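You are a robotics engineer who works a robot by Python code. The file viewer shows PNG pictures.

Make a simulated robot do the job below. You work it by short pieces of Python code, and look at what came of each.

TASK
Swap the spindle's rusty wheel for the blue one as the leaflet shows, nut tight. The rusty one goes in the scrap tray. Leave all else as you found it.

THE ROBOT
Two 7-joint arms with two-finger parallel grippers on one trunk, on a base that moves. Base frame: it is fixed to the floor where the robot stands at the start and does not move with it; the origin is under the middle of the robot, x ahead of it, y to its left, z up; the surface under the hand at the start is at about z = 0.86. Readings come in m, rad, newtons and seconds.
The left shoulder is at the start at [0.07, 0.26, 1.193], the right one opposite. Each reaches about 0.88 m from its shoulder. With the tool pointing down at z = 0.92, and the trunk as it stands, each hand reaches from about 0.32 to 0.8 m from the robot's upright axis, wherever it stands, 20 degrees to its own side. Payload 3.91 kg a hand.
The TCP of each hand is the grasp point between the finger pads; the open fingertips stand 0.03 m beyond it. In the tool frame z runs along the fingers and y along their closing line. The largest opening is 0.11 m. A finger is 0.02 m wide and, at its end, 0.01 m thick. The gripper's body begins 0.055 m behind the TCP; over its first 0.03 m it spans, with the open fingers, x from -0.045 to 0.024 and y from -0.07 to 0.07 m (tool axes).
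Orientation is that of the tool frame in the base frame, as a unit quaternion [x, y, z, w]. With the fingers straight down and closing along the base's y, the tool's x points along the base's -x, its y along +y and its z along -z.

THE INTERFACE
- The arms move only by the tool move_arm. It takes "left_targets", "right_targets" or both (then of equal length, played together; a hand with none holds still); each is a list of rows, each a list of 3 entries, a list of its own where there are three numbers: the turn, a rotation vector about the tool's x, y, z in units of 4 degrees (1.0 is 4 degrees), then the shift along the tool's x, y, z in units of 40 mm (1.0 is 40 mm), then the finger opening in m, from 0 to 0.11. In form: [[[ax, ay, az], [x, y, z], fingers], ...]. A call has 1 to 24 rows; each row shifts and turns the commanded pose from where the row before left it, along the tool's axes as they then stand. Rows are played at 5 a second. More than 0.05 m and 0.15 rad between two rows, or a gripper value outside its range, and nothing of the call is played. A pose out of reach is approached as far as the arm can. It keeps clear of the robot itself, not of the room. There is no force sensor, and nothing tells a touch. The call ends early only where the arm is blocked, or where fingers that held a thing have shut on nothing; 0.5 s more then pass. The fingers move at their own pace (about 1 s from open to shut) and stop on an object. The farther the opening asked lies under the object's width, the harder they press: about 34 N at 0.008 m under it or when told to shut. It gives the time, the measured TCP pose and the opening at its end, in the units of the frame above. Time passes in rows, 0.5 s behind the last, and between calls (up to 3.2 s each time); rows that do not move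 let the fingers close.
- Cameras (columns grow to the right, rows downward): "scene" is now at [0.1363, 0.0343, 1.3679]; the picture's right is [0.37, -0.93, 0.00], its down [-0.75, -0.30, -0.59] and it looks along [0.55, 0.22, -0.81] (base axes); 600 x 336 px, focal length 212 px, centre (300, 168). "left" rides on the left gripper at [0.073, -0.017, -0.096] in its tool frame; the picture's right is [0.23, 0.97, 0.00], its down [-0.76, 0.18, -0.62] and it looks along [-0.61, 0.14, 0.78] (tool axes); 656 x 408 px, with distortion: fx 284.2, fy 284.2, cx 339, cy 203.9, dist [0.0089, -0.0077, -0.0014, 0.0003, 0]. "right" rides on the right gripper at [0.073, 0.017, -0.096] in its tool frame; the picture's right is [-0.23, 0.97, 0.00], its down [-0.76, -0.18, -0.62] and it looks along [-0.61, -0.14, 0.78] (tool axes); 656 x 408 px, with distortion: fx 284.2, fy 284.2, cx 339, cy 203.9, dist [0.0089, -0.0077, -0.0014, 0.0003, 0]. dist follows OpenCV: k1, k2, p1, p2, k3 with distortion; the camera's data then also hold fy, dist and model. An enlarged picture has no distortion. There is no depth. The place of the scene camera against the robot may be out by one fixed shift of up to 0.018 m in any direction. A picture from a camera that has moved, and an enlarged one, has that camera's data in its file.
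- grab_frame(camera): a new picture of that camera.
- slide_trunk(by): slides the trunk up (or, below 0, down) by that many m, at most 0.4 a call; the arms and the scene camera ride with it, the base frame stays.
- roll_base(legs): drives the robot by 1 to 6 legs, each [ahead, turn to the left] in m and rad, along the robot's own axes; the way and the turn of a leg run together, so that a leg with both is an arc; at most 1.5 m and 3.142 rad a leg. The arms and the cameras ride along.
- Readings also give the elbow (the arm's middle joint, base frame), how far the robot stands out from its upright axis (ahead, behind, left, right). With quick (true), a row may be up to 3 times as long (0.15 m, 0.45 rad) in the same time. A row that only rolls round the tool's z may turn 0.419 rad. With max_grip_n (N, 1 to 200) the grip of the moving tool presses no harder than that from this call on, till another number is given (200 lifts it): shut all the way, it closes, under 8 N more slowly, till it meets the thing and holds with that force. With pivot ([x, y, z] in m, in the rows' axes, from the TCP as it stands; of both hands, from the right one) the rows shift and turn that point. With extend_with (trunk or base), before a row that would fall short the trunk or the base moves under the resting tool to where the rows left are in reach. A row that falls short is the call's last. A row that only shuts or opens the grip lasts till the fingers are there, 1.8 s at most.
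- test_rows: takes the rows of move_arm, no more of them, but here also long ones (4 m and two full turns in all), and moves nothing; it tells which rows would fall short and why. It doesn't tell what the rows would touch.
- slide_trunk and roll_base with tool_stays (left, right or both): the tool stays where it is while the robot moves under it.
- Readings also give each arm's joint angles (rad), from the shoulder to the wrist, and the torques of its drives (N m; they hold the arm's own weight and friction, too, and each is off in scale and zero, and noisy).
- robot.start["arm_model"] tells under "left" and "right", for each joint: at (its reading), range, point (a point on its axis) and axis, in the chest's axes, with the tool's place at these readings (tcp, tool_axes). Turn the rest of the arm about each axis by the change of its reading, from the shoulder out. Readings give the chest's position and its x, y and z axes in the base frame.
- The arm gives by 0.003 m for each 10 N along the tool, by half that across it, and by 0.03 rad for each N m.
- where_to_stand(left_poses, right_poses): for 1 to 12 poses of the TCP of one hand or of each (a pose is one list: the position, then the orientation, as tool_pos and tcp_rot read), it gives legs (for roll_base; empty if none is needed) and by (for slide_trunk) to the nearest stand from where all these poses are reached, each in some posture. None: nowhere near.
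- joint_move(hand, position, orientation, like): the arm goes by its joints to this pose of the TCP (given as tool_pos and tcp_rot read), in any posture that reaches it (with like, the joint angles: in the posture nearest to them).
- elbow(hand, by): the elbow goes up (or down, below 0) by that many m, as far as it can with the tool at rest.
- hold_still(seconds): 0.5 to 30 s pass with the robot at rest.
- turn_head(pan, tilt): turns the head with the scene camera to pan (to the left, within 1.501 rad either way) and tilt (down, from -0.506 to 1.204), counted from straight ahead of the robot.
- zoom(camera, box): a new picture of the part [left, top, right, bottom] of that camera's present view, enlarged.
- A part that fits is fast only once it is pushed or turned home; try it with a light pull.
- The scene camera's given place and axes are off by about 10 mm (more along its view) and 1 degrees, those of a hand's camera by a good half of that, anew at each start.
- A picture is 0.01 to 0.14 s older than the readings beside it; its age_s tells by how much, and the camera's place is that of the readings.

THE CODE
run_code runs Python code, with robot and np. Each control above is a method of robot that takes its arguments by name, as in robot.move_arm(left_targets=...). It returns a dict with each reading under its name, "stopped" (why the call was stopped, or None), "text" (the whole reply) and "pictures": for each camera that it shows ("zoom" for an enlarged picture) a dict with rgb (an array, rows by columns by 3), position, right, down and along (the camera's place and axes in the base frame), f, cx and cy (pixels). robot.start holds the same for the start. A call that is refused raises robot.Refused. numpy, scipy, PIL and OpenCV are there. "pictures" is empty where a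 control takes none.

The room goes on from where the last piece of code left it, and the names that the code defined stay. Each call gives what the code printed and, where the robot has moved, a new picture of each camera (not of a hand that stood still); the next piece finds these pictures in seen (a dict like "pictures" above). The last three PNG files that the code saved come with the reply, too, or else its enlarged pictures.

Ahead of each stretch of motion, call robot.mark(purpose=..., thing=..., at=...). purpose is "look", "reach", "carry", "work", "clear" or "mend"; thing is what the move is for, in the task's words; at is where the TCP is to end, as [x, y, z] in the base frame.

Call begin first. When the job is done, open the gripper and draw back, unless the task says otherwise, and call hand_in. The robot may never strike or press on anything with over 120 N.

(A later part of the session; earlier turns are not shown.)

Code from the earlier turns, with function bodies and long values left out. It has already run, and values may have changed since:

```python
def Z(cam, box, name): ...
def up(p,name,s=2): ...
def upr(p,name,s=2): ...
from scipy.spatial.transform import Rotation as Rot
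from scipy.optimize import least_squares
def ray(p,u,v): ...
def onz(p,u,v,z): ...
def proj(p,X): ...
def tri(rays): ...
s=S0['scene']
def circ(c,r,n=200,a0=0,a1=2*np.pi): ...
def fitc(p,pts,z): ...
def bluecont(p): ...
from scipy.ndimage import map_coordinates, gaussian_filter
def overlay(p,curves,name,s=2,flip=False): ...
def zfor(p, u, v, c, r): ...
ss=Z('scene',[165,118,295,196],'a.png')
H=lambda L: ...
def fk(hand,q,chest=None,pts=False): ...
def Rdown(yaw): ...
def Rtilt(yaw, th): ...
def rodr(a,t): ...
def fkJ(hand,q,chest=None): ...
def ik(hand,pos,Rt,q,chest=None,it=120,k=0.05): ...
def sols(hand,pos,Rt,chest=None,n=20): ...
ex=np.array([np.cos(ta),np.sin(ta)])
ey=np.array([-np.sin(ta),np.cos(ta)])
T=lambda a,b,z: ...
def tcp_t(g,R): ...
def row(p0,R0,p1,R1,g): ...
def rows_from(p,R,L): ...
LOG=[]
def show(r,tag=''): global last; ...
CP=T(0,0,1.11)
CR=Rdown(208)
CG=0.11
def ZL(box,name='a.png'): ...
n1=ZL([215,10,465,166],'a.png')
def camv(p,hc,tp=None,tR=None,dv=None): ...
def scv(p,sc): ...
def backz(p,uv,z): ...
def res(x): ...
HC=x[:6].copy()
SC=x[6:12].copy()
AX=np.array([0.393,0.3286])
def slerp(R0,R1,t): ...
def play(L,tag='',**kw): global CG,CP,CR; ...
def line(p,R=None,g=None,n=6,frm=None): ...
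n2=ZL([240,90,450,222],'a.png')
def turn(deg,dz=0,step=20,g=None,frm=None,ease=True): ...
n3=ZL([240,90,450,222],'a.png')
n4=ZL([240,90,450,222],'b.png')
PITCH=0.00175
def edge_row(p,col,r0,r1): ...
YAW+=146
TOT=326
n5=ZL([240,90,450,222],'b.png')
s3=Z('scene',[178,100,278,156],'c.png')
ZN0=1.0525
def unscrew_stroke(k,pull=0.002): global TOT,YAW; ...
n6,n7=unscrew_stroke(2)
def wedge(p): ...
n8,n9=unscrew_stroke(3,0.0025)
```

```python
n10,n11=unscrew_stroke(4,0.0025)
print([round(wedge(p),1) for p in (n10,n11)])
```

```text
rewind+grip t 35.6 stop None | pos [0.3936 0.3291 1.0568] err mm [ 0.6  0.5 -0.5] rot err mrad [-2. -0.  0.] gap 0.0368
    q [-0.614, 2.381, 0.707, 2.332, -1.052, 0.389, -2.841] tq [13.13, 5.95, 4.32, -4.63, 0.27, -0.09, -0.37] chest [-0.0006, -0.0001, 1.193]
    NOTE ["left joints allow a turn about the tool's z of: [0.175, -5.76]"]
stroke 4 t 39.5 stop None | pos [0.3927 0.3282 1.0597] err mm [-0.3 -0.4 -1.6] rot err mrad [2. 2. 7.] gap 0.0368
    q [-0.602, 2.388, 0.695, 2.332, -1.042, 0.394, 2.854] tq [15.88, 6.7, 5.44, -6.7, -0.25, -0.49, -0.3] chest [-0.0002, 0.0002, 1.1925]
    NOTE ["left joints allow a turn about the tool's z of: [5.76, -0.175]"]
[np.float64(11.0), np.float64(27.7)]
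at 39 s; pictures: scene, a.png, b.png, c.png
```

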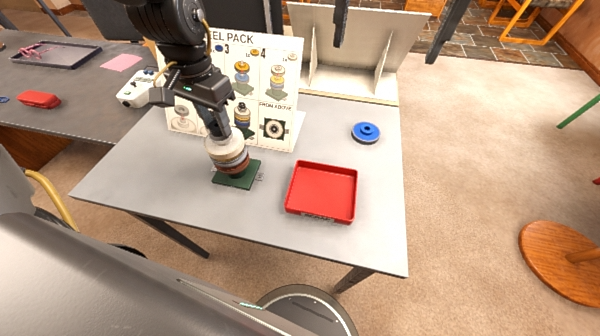

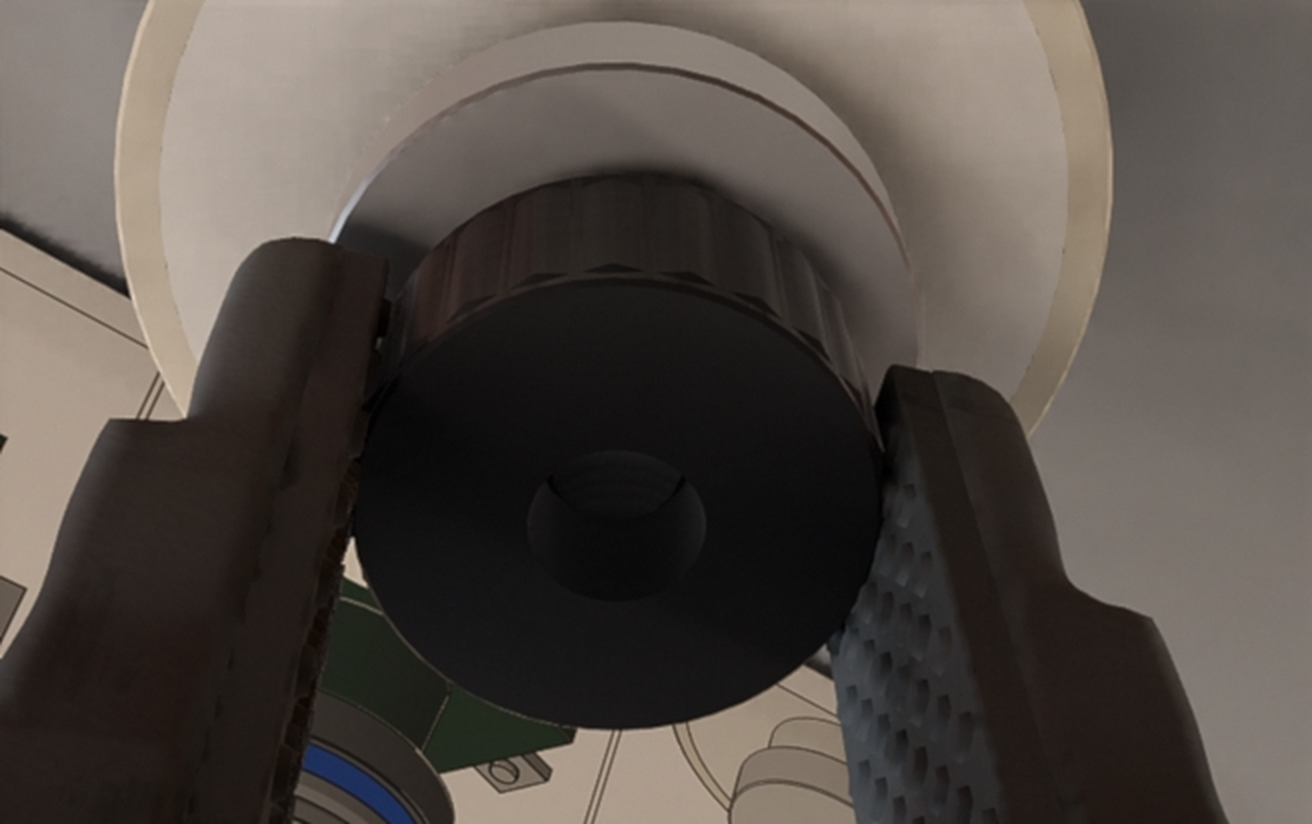

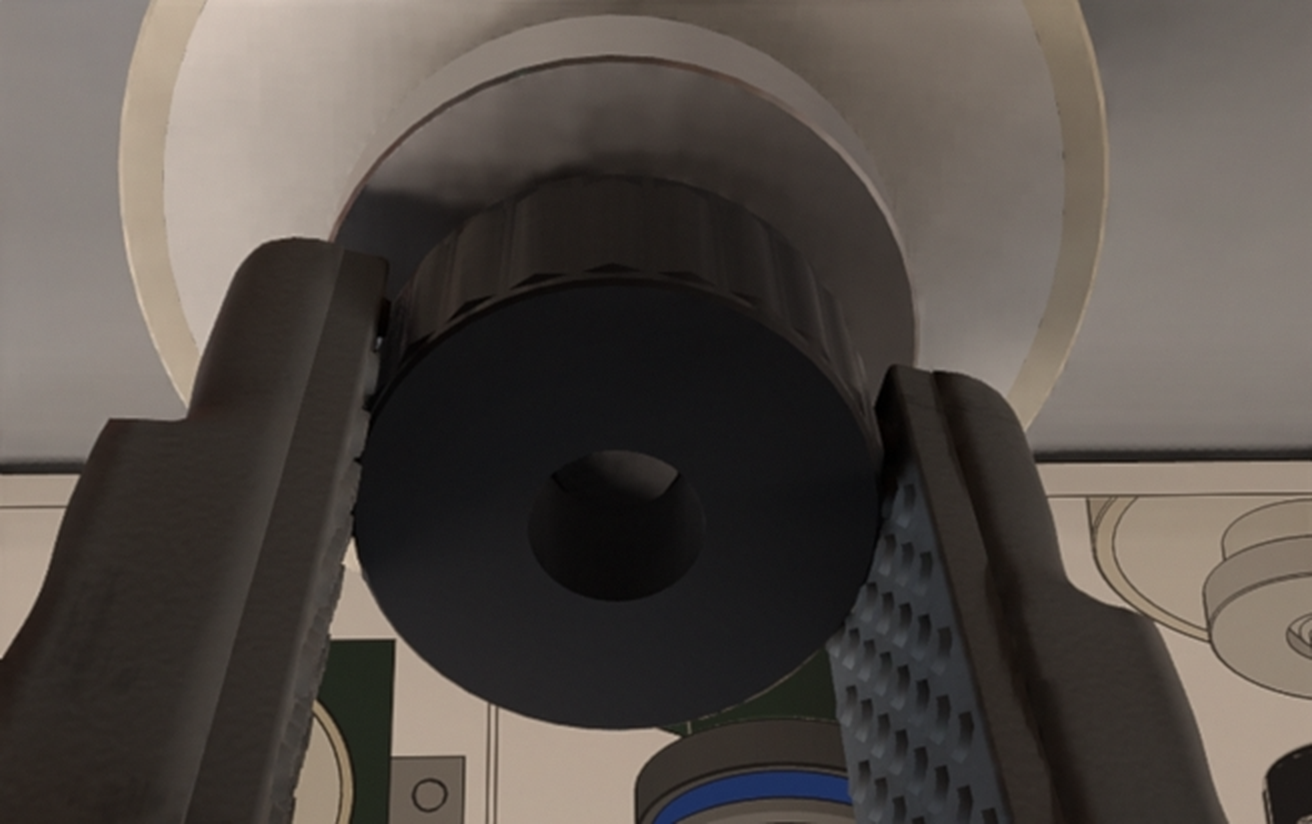

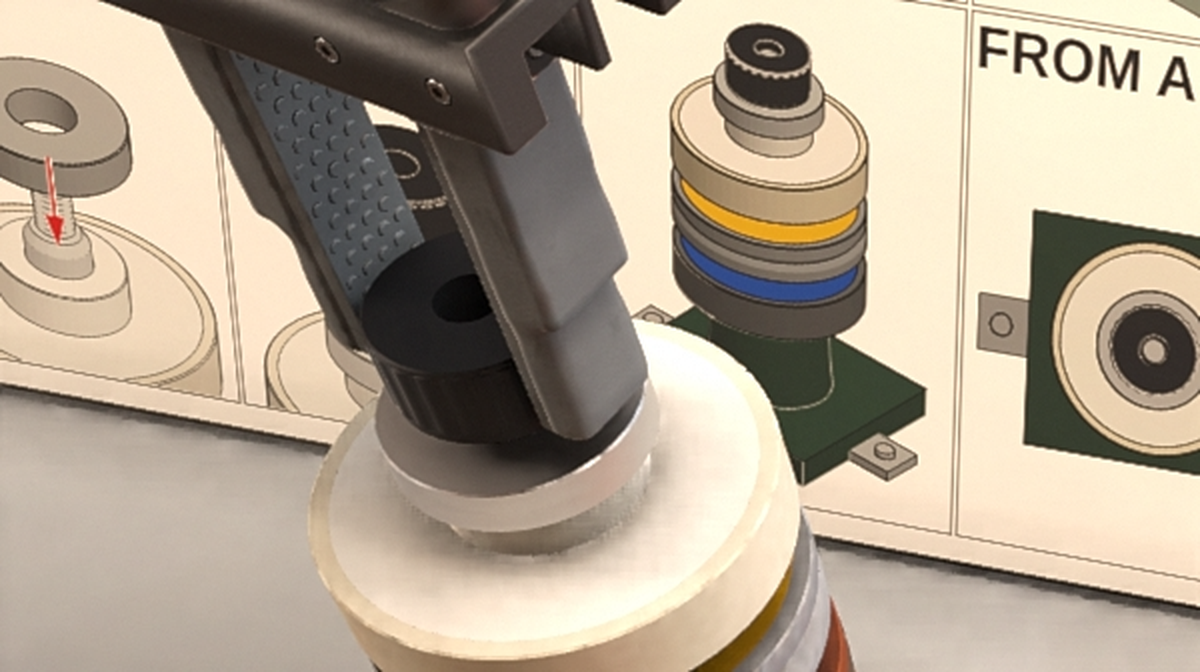

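```python
def wwidth(p):
    g=gaussian_filter(p['rgb'].astype(float),(1,1,0));m=(g[...,0]-g[...,2])[75:95].mean(0);d=np.gradient(m)
    def pk(d,a,b):
        i=a+np.argmax(d[a:b]);return i+0.5*(d[i-1]-d[i+1])/(d[i-1]-2*d[i]+d[i+1])
    return pk(-d,515,580)-pk(d,40,100)
n12,n13=unscrew_stroke(5,0.0025)
print([round(float(wwidth(p)),1) for p in (n3,n5,n6,n7,n8,n9,n10,n11,n12,n13)])
```

```text
rewind+grip t 44.4 stop None | pos [0.3925 0.3291 1.0611] err mm [-0.5  0.5  2.3] rot err mrad [-2. -0.  2.] gap 0.0367
    q [-0.611, 2.374, 0.717, 2.332, -1.061, 0.396, -2.845] tq [12.43, 7.14, 4.33, -4.59, -0.03, -0.1, -0.29] chest [-0.0006, 0.0, 1.1928]
    NOTE ["left joints allow a turn about the tool's z of: [0.175, -5.76]"]
stroke 5 t 48.3 stop None | pos [0.393  0.3294 1.0642] err mm [0.  0.8 1.3] rot err mrad [-2. -2.  5.] gap 0.0367
    q [-0.586, 2.388, 0.691, 2.328, -1.042, 0.408, 2.845] tq [12.37, 7.03, 4.17, -4.92, 0.01, 0.06, -0.3] chest [0.0004, 0.0002, 1.1923]
    NOTE ["left joints allow a turn about the tool's z of: [5.76, -0.175]"]
[513.2, 509.6, 510.7, 507.2, 505.6, 501.6, 499.3, 495.5, 492.6, 483.0]
at 48 s; pictures: scene, left, a.png, b.png, c.png
```

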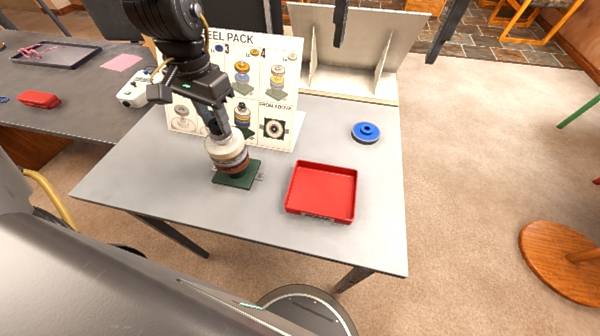

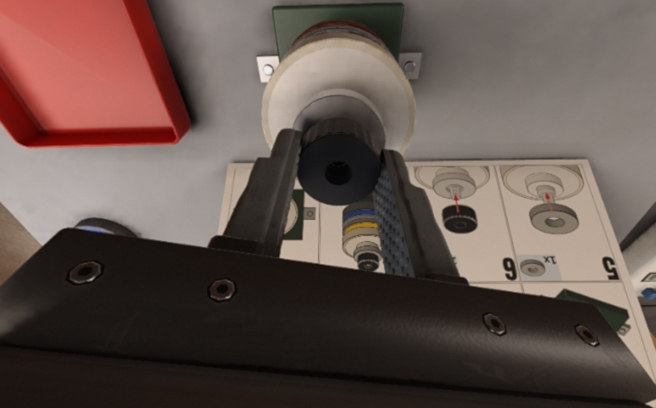

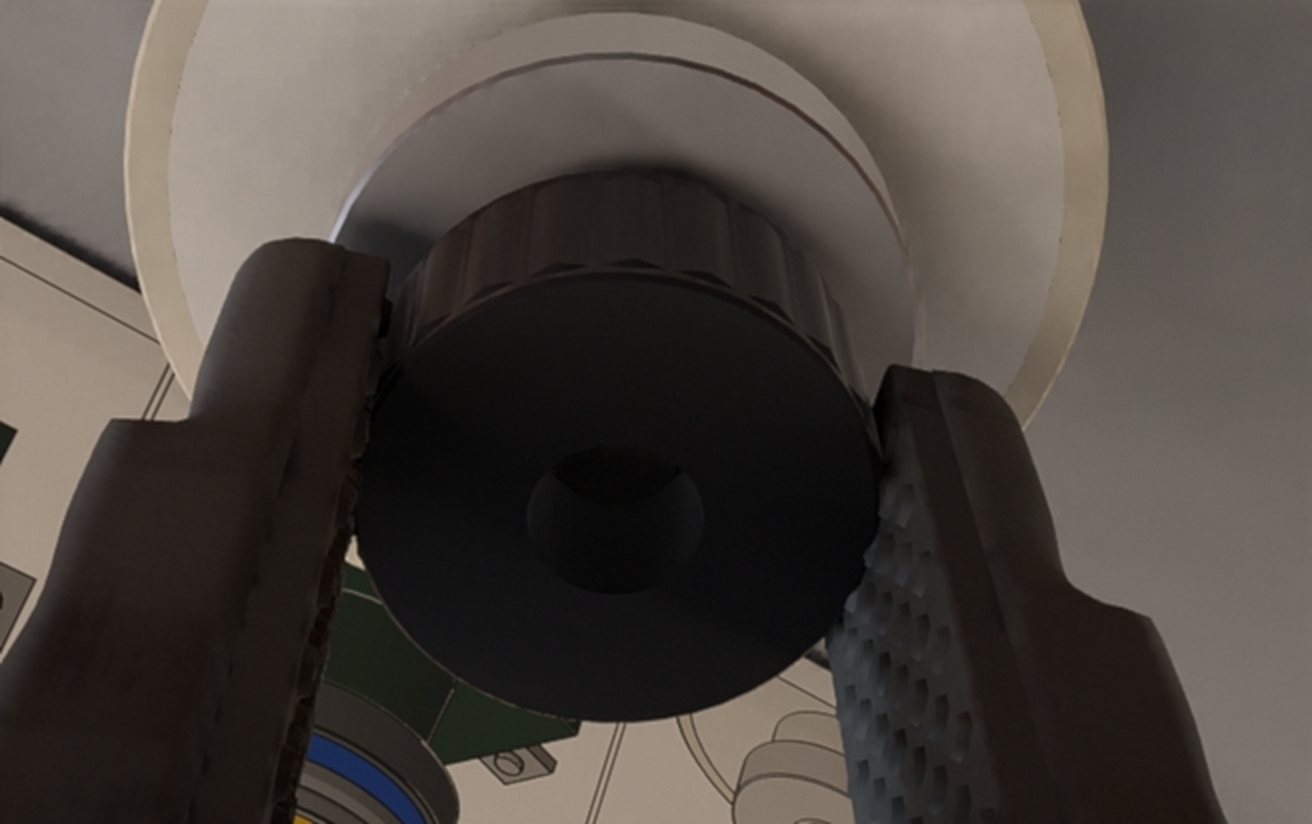

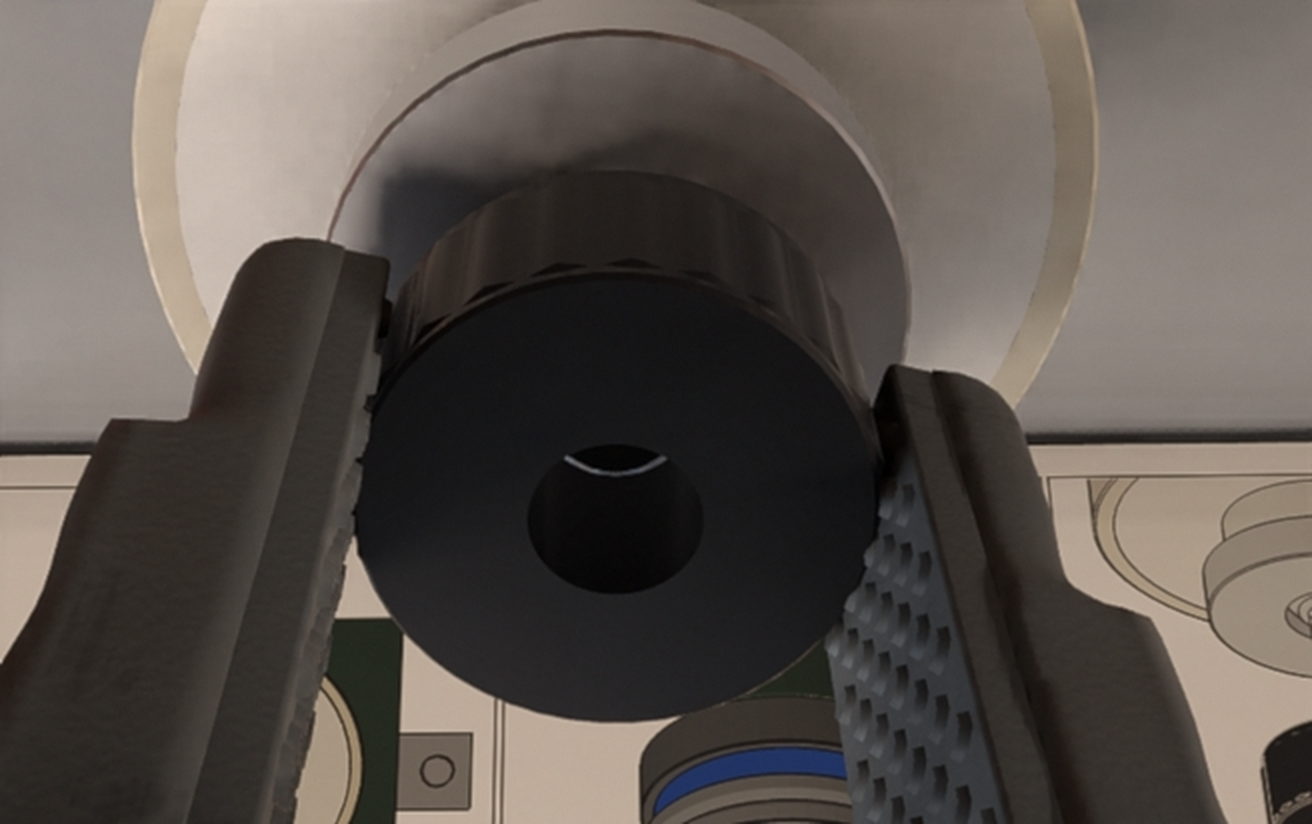

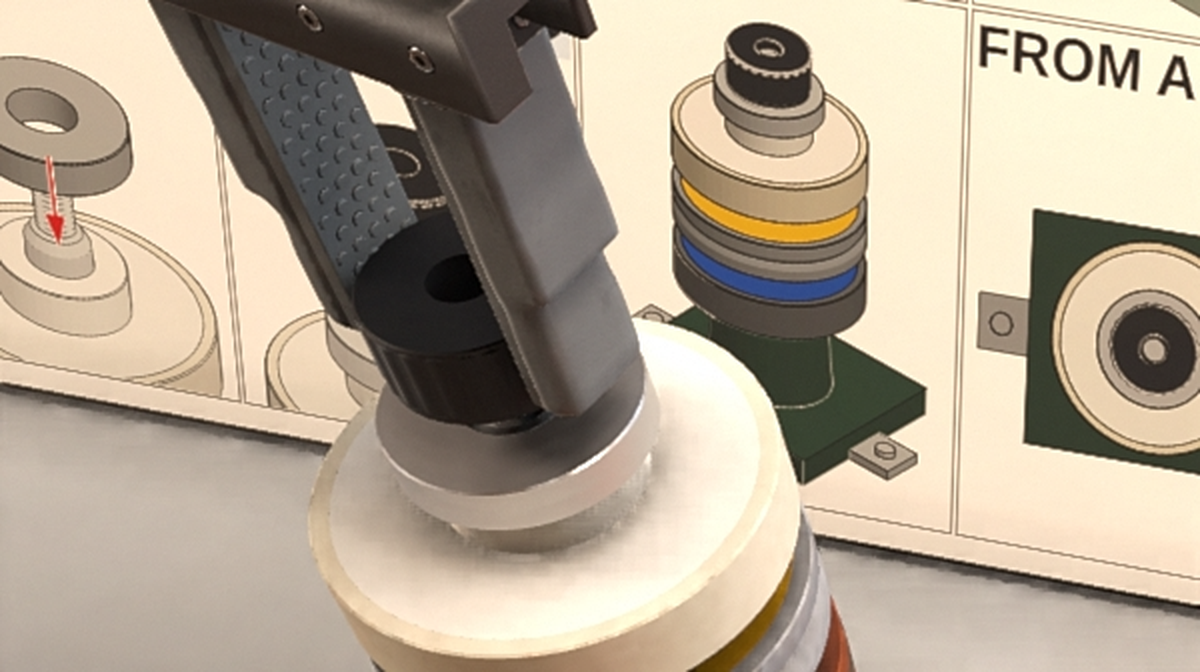

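```python
vs=scv(ss,SC);v1=camv(n1,HC)
X,e=tri([ray(vs,440/2,544/2),ray(v1,1012/2,217/2)]);print('base FL top',X,e)
X2,e=tri([ray(vs,866/2,365/2),ray(v1,308/2,348/2)]);print('base BR top',X2,e)
def zat(p,u,v,xy):
    o,d=ray(p,u,v);t=(xy-o[:2])@d[:2]/(d[:2]@d[:2]);return o[2]+d[2]*t
print('FL bottom',zat(vs,449/2,565/2,X[:2]),'BR bottom',zat(vs,871/2,384/2,X2[:2]))
vS=scv(s,SC)
def tf(X): return np.array([(X[:2]-AX)@ex,(X[:2]-AX)@ey]).round(3)
for n,(u,v),z in [('tFL',(70,196),.86),('tFR',(408,276),.86),('tL',(150,103),.86),('leafL',(168,131),.86),('leafR',(293,153),.86),('trayFL',(285,208),.89),('trayFR',(354,222),.89),('trayBR',(358,170),.89),('trayBL',(298,160),.89),('blue',(367.1,128.4),.89)]:
    X=onz(vS,u,v,z);print(n,X,tf(X))
print(np.array([(l['pm']-l['cp'])*1000 for l in LOG]).round(1))
```

```text
base FL top [0.3369 0.3739 0.873 ] [np.float64(5.447234885430241e-05), np.float64(5.447234885423365e-05)]
base BR top [0.4495 0.282  0.8682] [np.float64(0.0003574763841759931), np.float64(0.0003574763841760392)]
FL bottom 0.8613704314770944 BR bottom 0.8576033964887049
tFL [0.1722 0.7089 0.86  ] [-0.156  0.411]
tFR [ 0.2849 -0.1477  0.86  ] [-0.184 -0.453]
tL [0.5524 0.7891 0.86  ] [0.232 0.429]
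leafL [0.4582 0.6284 0.86  ] [0.113 0.285]
leafR [0.5145 0.2064 0.86  ] [ 0.1  -0.14]
trayFL [0.3267 0.1527 0.89  ] [-0.094 -0.163]
trayFR [ 0.3498 -0.0108  0.89  ] [-0.097 -0.328]
trayBR [0.498  0.0098 0.89  ] [ 0.052 -0.332]
trayBL [0.4735 0.1744 0.89  ] [ 0.054 -0.165]
blue [0.6652 0.0146 0.89  ] [ 0.218 -0.354]
[[ 0.   0.2 -0.9]
 [ 0.6  1.1  0.4]
 [-0.5  0.6 -1.5]
 [-0.1  0.4 -1.1]
 [-0.8 -0.7 -3. ]
 [-0.3 -0.5 -0.7]
 [ 0.5 -0.8 -2. ]
 [ 0.1 -0.7  0.2]
 [ 0.8 -0.5 -2.3]
 [ 0.6  0.5 -0.5]
 [-0.3 -0.4 -1.6]
 [-0.5  0.5  2.3]
 [ 0.   0.8  1.3]]
at 48 s; pictures: none, as the robot has not moved
```

```python
def route(W,rad=0.04,vmax=0.036,acc=0.011,v0=0.006,v1=0.004,turn_span=(0.1,0.85),ori=None,g=None,frm=None,rmax=0.14):
    # W: waypoints after the start; corners rounded; ori(t) gives the rotation for t in 0..1
    P=[np.array(CP if frm is None else frm)]+[np.array(w,float) for w in W];pts=[P[0]]
    rad=np.broadcast_to(np.array(rad,float),(max(len(P)-2,1),)) if np.ndim(rad)<2 else rad
    for i in range(1,len(P)-1):
        a=P[i-1]-P[i];b=P[i+1]-P[i];la=np.linalg.norm(a);lb=np.linalg.norm(b)
        ra,rb=(rad[i-1],rad[i-1]) if np.ndim(rad)<2 else rad[i-1]
        A=P[i]+a/la*min(ra,la*(1 if i==1 else .5));B=P[i]+b/lb*min(rb,lb*(1 if i==len(P)-2 else .5))
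        pts+=[(1-t)**2*A+2*t*(1-t)*P[i]+t*t*B for t in np.linspace(0,1,15)]
    pts=np.array(pts+[P[-1]]);S=np.r_[0,np.cumsum(np.linalg.norm(np.diff(pts,axis=0),axis=1)+1e-9)];Lt=S[-1]
    R0=CR
    def O(s_):
        if ori is None: return R0
        t=np.clip((s_/Lt-turn_span[0])/(turn_span[1]-turn_span[0]),0,1);return ori(0.5*t+0.5*t*t*(3-2*t))
    sg=np.linspace(0,Lt,300);v=np.minimum(vmax,np.minimum(np.sqrt(v0**2+2*acc*sg),np.sqrt(v1**2+2*acc*(Lt-sg)*0.6)))
    Rs=[O(k) for k in sg];w=np.r_[[Rot.from_matrix(a.T@b).magnitude() for a,b in zip(Rs,Rs[1:])],0]/(sg[1]);v=np.minimum(v,rmax/(w+1e-9))
    for i in range(1,300): v[i]=min(v[i],np.sqrt(v[i-1]**2+2*acc*sg[1]))
    for i in range(298,-1,-1): v[i]=min(v[i],np.sqrt(v[i+1]**2+2*acc*sg[1]))
    tt=np.r_[0,np.cumsum(sg[1]*2/(v[1:]+v[:-1]))];n=int(np.ceil(tt[-1]));sk=np.interp(np.arange(1,n+1)/n*tt[-1],tt,sg)
    G=(lambda t:CG) if g is None else (g if callable(g) else (lambda t:g))
    return [(np.array([np.interp(k,S,pts[:,j]) for j in range(3)]),O(k),G(k/Lt)) for k in sk]
# the readings show the aim has crept up ~1.7 mm during the pulls: take that over
CP=CP+[0,0,0.0017]
NUT=T(0.04,0.13,0.8945)
L=route([T(0,0,1.10),T(0.04,0.13,1.09),NUT+[0,0,0.004]],rad=[[0.025,0.04],[0.05,0.07]],ori=lambda t:Rdown(534-75*t),turn_span=(0.06,0.55),rmax=0.3)
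print(len(L));print(np.array([np.r_[tf(l[0]),l[0][2]] for l in L]))
robot.mark(purpose='carry',thing='nut',at=NUT.tolist())
r=play(L,'nut over table');YAW=459
m1=ZL([240,90,450,222],'a.png')
s3=Z('scene',[160,110,240,160],'c.png');up(s3,'c.png')
```

```text
13
[[0.     0.     1.0759]
 [0.003  0.01   1.0935]
 [0.012  0.041  1.0969]
 [0.021  0.07   1.0946]
 [0.03   0.098  1.0902]
 [0.037  0.121  1.0679]
 [0.04   0.129  1.0338]
 [0.04   0.13   0.9983]
 [0.04   0.13   0.9655]
 [0.04   0.13   0.9392]
 [0.04   0.13   0.9192]
 [0.04   0.13   0.9057]
 [0.04   0.13   0.8985]]
Traceback (most recent call last):
  File "code26", line 28, in <module>
    r=play(L,'nut over table');YAW=459
  File "code18", line 6, in play
    r=robot.move_arm(left_targets=rows_from(CP,CR,L),**kw)
Refused: row 3 steps farther than a row can; nothing moved
at 48 s; pictures: scene
```

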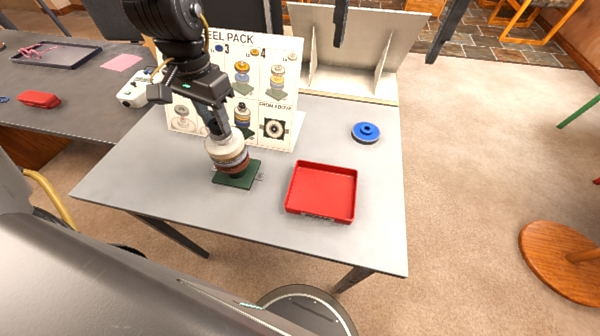

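```python
L=route([T(0,0,1.10),T(0.04,0.13,1.09),NUT+[0,0,0.004]],rad=[[0.025,0.04],[0.05,0.07]],ori=lambda t:Rdown(534-75*t),turn_span=(0.05,0.68),rmax=0.135)
print(len(L),max(np.linalg.norm(k[0])*np.radians(4) for k in rows_from(CP,CR,L)))
robot.mark(purpose='carry',thing='nut',at=NUT.tolist())
r=play(L,'nut over table');YAW=459
m1=ZL([240,90,450,222],'a.png')
s3=Z('scene',[160,110,240,160],'c.png');up(s3,'c.png')
```

```text
17 0.13041130458809216
nut over table t 52.3 stop None | pos [0.41   0.4616 0.8971] err mm [-1.5 -1.8 -1.4] rot err mrad [3. 3. 1.] gap 0.0367
    q [-0.895, 2.149, 0.4, 2.046, -0.911, 0.07, 1.023] tq [13.95, 8.22, 4.75, -1.17, 0.02, 0.03, -0.32] chest [0.0007, 0.0002, 1.1924]
    NOTE ["left joints allow a turn about the tool's z of: [4.014, -1.92]"]
at 52 s; pictures: scene, left, a.png, c.png
```

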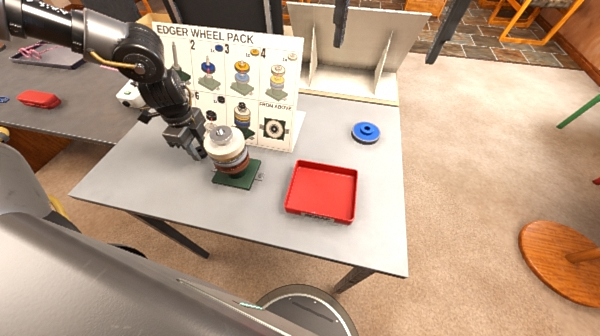

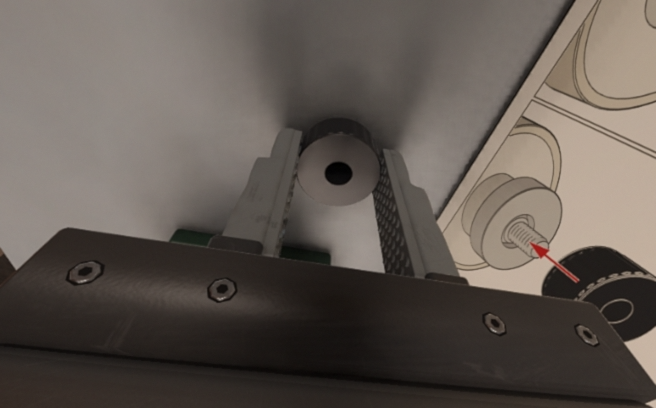

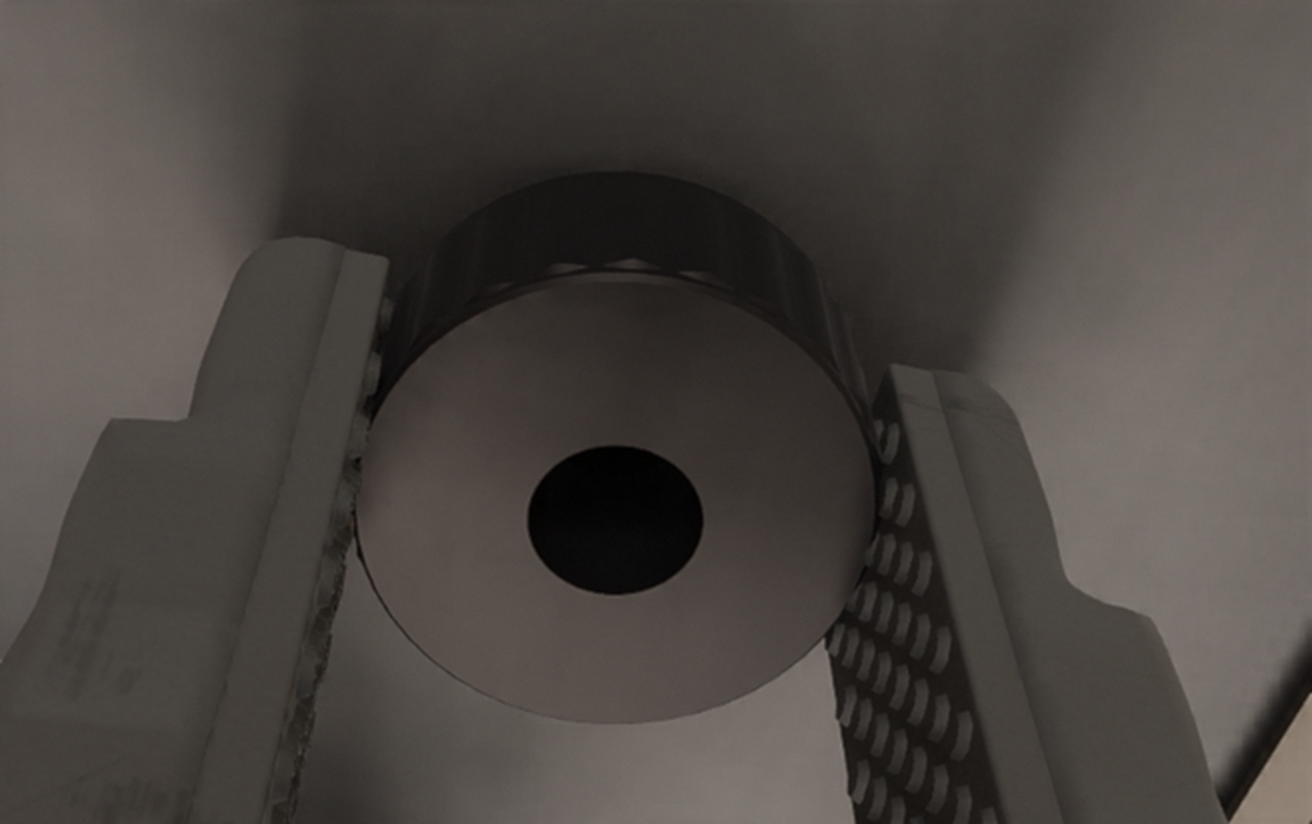

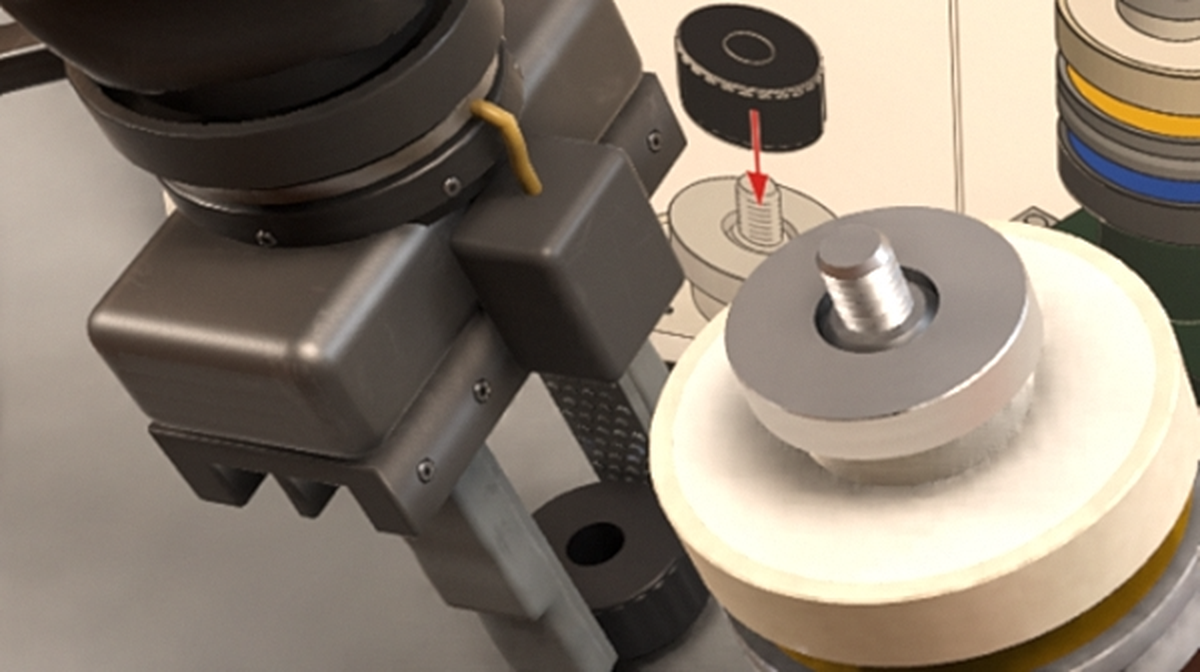

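```python
r=play(line(CP-[0,0,0.004],n=2),'nut down')
m2=ZL([240,90,450,222],'a.png')
s4=Z('scene',[160,130,240,175],'c.png');up(s4,'c.png')
from IPython import embed if False else None
```

```text
Traceback (most recent call last):
  File "code28", line 4
    from IPython import embed if False else None
                              ^^
SyntaxError: invalid syntax
at 52 s; pictures: none, as the robot has not moved
```

```python
r=play(line(CP-[0,0,0.004],n=2),'nut down')
m2=ZL([240,90,450,222],'a.png')
s4=Z('scene',[160,130,240,175],'c.png');up(s4,'c.png')
```

```text
nut down t 52.9 stop None | pos [0.4097 0.4627 0.8928] err mm [-1.8 -0.7 -1.7] rot err mrad [4. 2. 1.] gap 0.0367
    q [-0.908, 2.149, 0.4, 2.042, -0.904, 0.061, 1.021] tq [13.67, 7.68, 4.48, -1.35, 0.13, -0.06, -0.34] chest [0.0008, 0.0002, 1.1924]
    NOTE ["left joints allow a turn about the tool's z of: [4.014, -1.92]"]
at 53 s; pictures: scene, left, a.png, c.png
```

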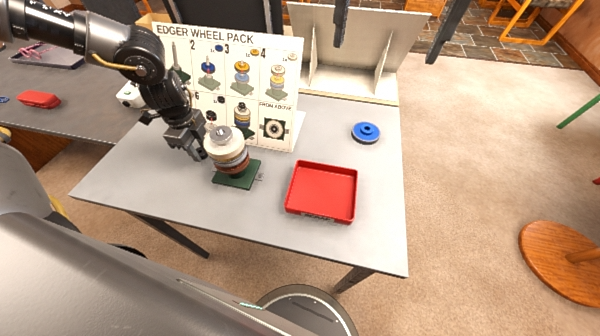

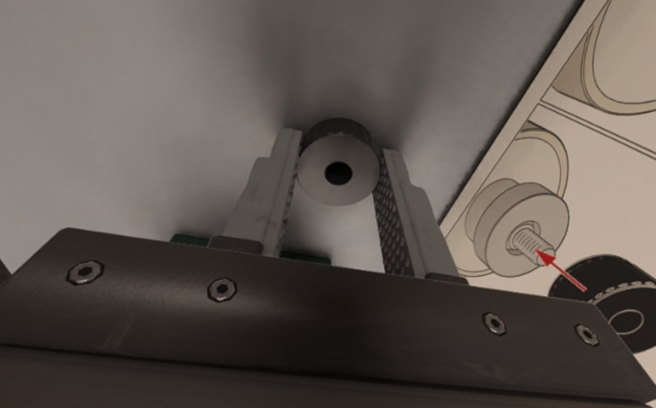

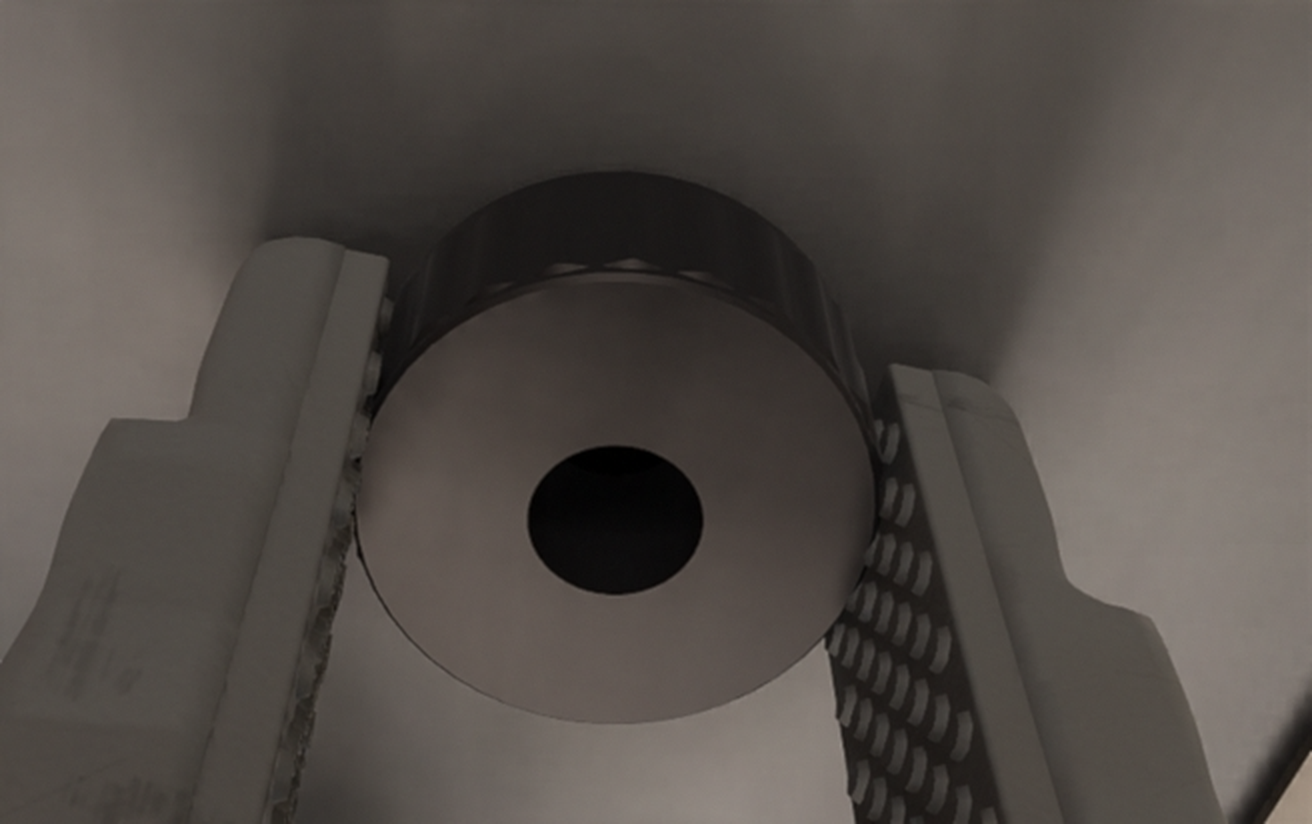

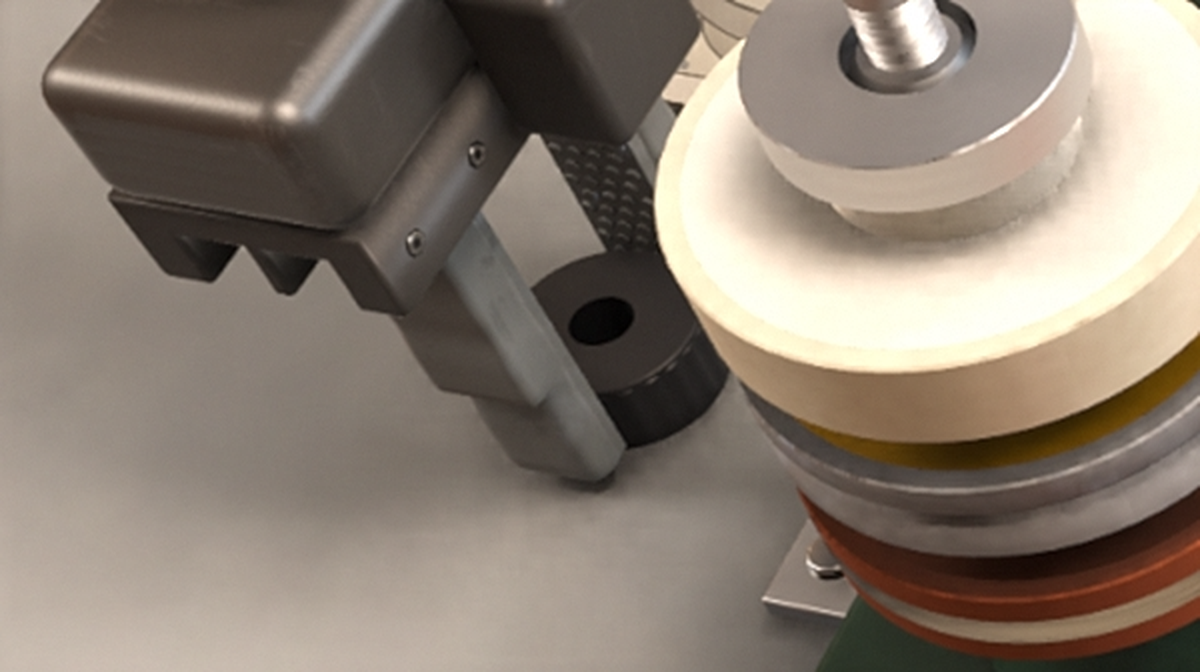

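```python
p=CP-[0,0,0.001]
robot.mark(purpose='clear',thing='nut',at=p.tolist())
r=play([(p,CR,0.0),(p,CR,0.055)],'nut released')
NUTPOSE=(CP.copy(),CR.copy(),LOG[-1]['pm'].copy())
m3=ZL([240,90,450,222],'a.png')
tgt=T(0,0,1.062)
L=route([T(0.04,0.13,1.095),T(0,0,1.10),tgt],rad=[[0.07,0.05],[0.04,0.025]],ori=lambda t:Rdown(459-90*t),turn_span=(0.25,0.98),g=lambda t:0.055 if t<0.1 else 0.066)
print(len(L))
robot.mark(purpose='reach',thing='washer',at=T(0,0,1.042).tolist())
r=play(L,'above washer');YAW=369
w1=ZL([225,45,455,190],'b.png')
v=camv(w1,HC);overlay(v,[circ(T(0,0,1.0195),0.025,60),circ(T(0,0,0.996),0.045,90),circ(T(0,0,1.0325),0.005,20)],'b.png')
```

```text
nut released t 53.8 stop None | pos [0.4092 0.4627 0.894 ] err mm [-2.3 -0.7  0.5] rot err mrad [3. 3. 1.] gap 0.0547
    q [-0.911, 2.149, 0.4, 2.04, -0.901, 0.059, 1.019] tq [13.71, 8.48, 4.73, -1.41, 0.03, -0.04, -0.31] chest [0.0008, 0.0002, 1.1923]
    NOTE ["left joints allow a turn about the tool's z of: [4.014, -1.92]"]
17
above washer t 57.7 stop None | pos [0.3937 0.3275 1.0633] err mm [ 0.7 -1.1  1.3] rot err mrad [-2. -0.  3.] gap 0.0656
    q [-0.588, 2.395, 0.679, 2.327, -1.028, 0.403, -0.035] tq [12.45, 6.98, 4.64, -4.18, 0.13, -0.14, -0.29] chest [0.0002, 0.0003, 1.1941]
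    NOTE ["left joints allow a turn about the tool's z of: [2.967, -2.967]"]
at 58 s; pictures: scene, left, a.png, b.png
```

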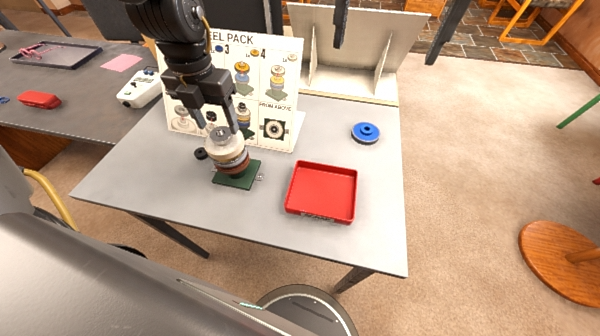

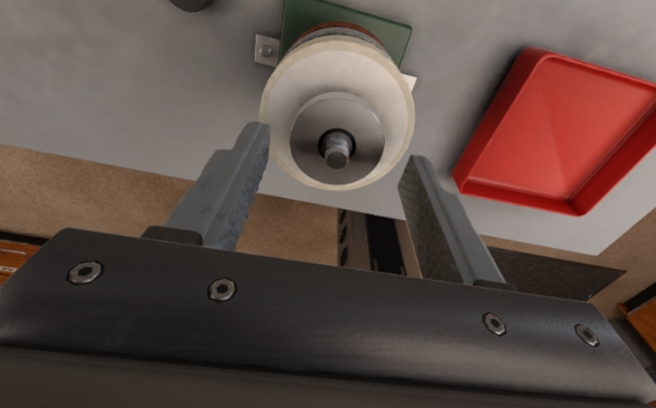

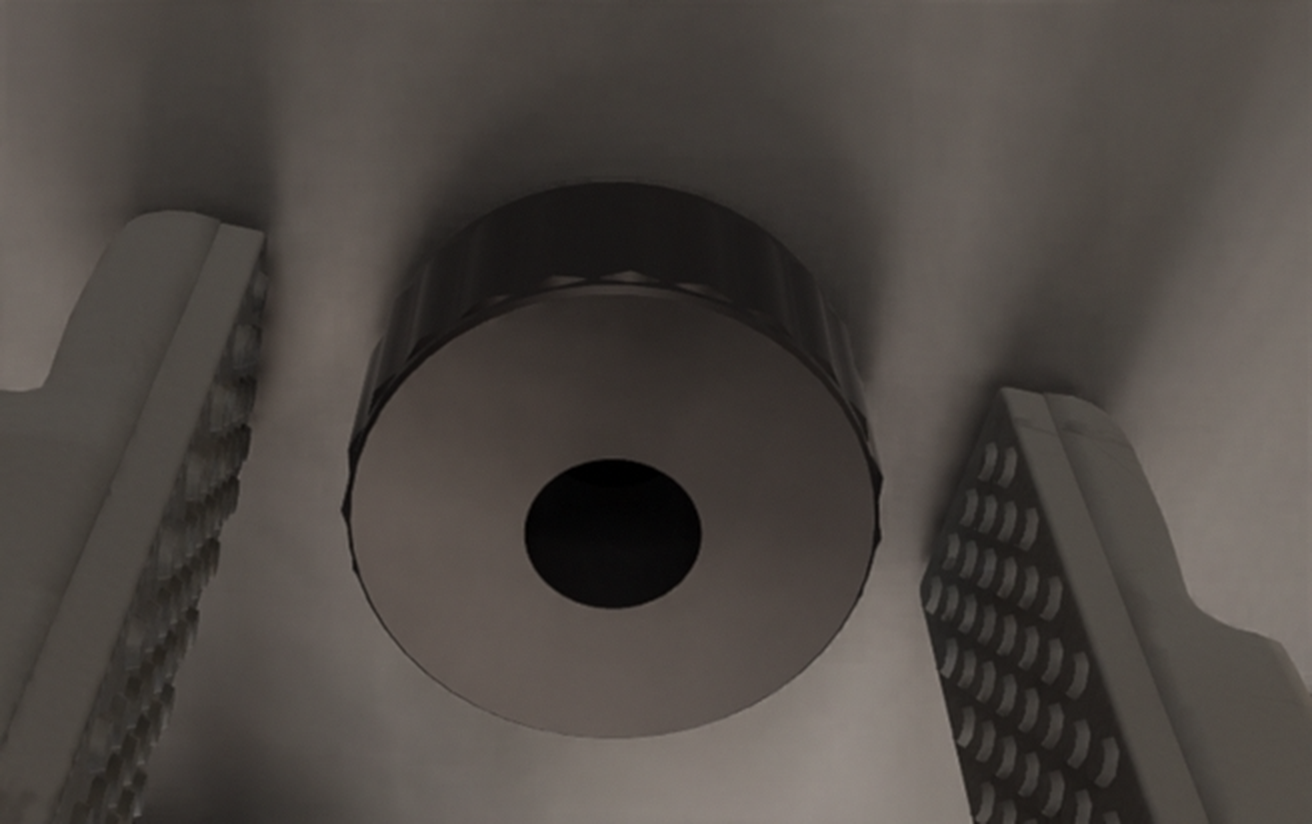

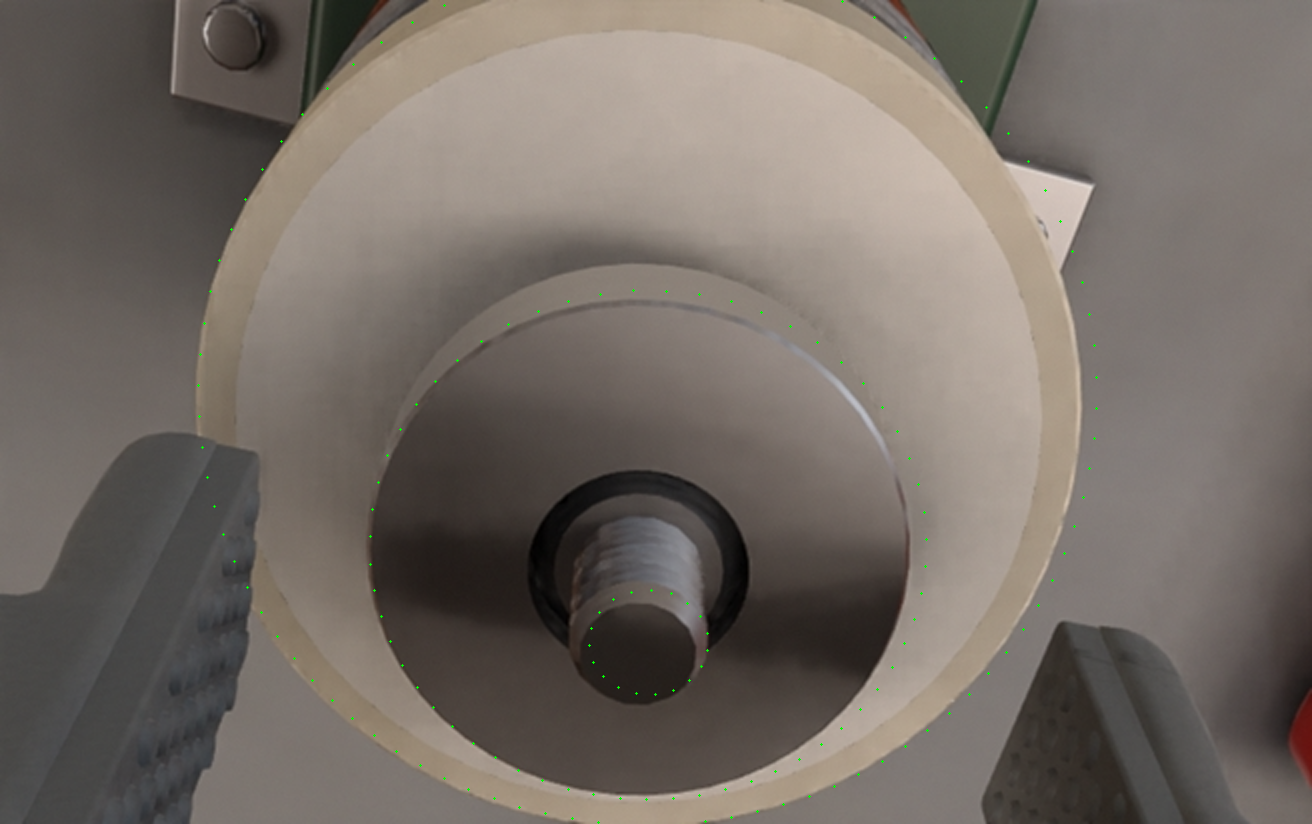

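```python
def fitcirc(v,c,r,free='xyz',search=(10,5,3),arc=(0,360),n=120,thr=2.0,ret=False,sign=0,w=(1,1,1)):
    im=gaussian_filter(v['rgb'].astype(float),(0.8,0.8,0));c=np.array(c,float);Hh,Ww=im.shape[:2]
    for sr in search:
        C=circ(c,r,n,*np.radians(arc));U=proj(v,C);U2=proj(v,circ(c,r,n,*(np.radians(arc)+1e-3)))
        t=U2-U;t/=np.linalg.norm(t,axis=1)[:,None];N=np.c_[t[:,1],-t[:,0]];N*=np.sign(((U-proj(v,c))*N).sum(1))[:,None]
        k=np.arange(-sr,sr+.01,.25);Q=U[:,None,:]+k[None,:,None]*N[:,None,:]
        pr=np.stack([map_coordinates(im[...,j],[Q[...,1]-.5,Q[...,0]-.5],order=1,mode='nearest') for j in range(3)],-1)
        G=np.gradient(pr,0.25,axis=1);G=np.linalg.norm(G,axis=2) if sign==0 else sign*(G@np.array(w,float))
        G=gaussian_filter(G,(0,2));i=G.argmax(1);ok=(G.max(1)>thr)&(i>0)&(i<len(k)-1)&(U[:,0]>3)&(U[:,0]<Ww-3)&(U[:,1]>3)&(U[:,1]<Hh-3)
        E=Q[np.arange(n),i][ok]
        def f(x):
            z=x[2] if 'z' in free else c[2];rr=x[2] if 'r' in free else r
            return np.r_[(np.linalg.norm(backz(v,E,z)[:,:2]-x[:2],axis=1)-rr)*1000,0 if len(free)==3 else x[2]]
        R_=least_squares(f,np.r_[c[:2],c[2] if 'z' in free else (r if 'r' in free else 0)],loss='cauchy',f_scale=0.15 if sr<6 else 0.4,x_scale=1e-3)
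        c[:2]=R_.x[:2]
        if 'z' in free: c[2]=R_.x[2]
        if 'r' in free: r=R_.x[2]
    return c,round(float(r),5),int((np.abs(R_.fun)<0.15).sum())
v=camv(w1,HC)
print('white outer',fitcirc(v,T(0,0,0.995),0.045))
c=fitcirc(v,T(0,0,0.995),0.045)[0]
print('white inner',fitcirc(v,c,0.0412,'xyr',search=(4,3)))
print('washer',fitcirc(v,c+[0,0,0.023],0.025,search=(5,3)))
print('washer hole',fitcirc(v,c+[0,0,0.022],0.0103,'xyr',search=(4,3)))
print('stud',fitcirc(v,c+[0,0,0.036],0.005,'xyr',search=(4,3)))
for nm,p in dict(n1=n1,n2=n2,n3=n3,n4=n4,n5=n5,n6=n6,n8=n8,n10=n10,n12=n12,n13=n13).items():
    c=fitcirc(camv(p,HC),T(0,0,0.995),0.045)[0];print(nm,c,'by readings',fitcirc(camv(p,HC,p['pm']),T(0,0,0.995),0.045))
```

```text
white outer (array([0.3912, 0.3289, 0.9942]), 0.045, 80)
white inner (array([0.391 , 0.3288, 0.9942]), 0.04106, 106)
washer (array([0.391 , 0.3287, 1.0161]), 0.025, 104)
washer hole (array([0.3908, 0.3287, 1.0162]), 0.01026, 93)
stud (array([0.3904, 0.3286, 1.0302]), 0.00498, 111)
n1 [0.3931 0.329  0.9957] by readings (array([0.3931, 0.3292, 0.9948]), 0.045, 104)
n2 [0.3933 0.3289 0.9957] by readings (array([0.3939, 0.33  , 0.9961]), 0.045, 37)
n3 [0.3938 0.3292 0.9963] by readings (array([0.3933, 0.3298, 0.9948]), 0.045, 35)
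n4 [0.3921 0.3276 0.9958] by readings (array([0.392 , 0.328 , 0.9947]), 0.045, 31)
n5 [0.3944 0.3285 0.9973] by readings (array([0.3937, 0.3278, 0.9943]), 0.045, 30)
n6 [0.3932 0.3289 0.9956] by readings (array([0.3929, 0.3284, 0.9949]), 0.045, 38)
n8 [0.3934 0.3291 0.9953] by readings (array([0.3935, 0.3284, 0.9955]), 0.045, 34)
n10 [0.3939 0.3291 0.9947] by readings (array([0.3945, 0.3296, 0.9943]), 0.045, 34)
n12 [0.3938 0.3293 0.9936] by readings (array([0.3933, 0.3298, 0.9958]), 0.045, 33)
n13 [0.3938 0.3285 0.9928] by readings (array([0.3938, 0.3293, 0.9941]), 0.045, 29)
at 58 s; pictures: none, as the robot has not moved
```

```python
AX=np.array([0.3925,0.3286])
tgt=np.array([0.3917,0.3287,1.0390])
L=line(tgt,n=4)+[(tgt,CR,CG),(tgt,CR,0.0)]
r=play(L,'grip washer')
WGRIP=(CP.copy(),CR.copy())
w2=ZL([225,75,455,220],'b.png')
v=camv(w2,HC);print('white',fitcirc(v,T(0,0,0.995),0.045),'washer',fitcirc(v,T(0,0,1.016),0.025),'stud',fitcirc(v,[0.391,0.3287,1.030],0.005,'xy'))
s4=Z('scene',[178,110,278,166],'c.png');up(s4,'c.png')
```

```text
grip washer t 59.9 stop None | pos [0.3918 0.3286 1.039 ] err mm [ 0.1 -0.1  0. ] rot err mrad [0. 0. 3.] gap 0.049
    q [-0.646, 2.391, 0.661, 2.346, -1.004, 0.325, -0.023] tq [13.21, 6.3, 4.15, -3.6, -0.02, 0.03, -0.31] chest [-0.0, 0.0003, 1.1941]
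    NOTE ["left joints allow a turn about the tool's z of: [2.967, -2.967]"]
white (array([0.392 , 0.3283, 0.9941]), 0.045, 26) washer (array([0.3912, 0.3284, 1.0174]), 0.025, 97) stud (array([0.3898, 0.3275, 1.03  ]), 0.005, 114)
at 60 s; pictures: scene, left, b.png, c.png
```

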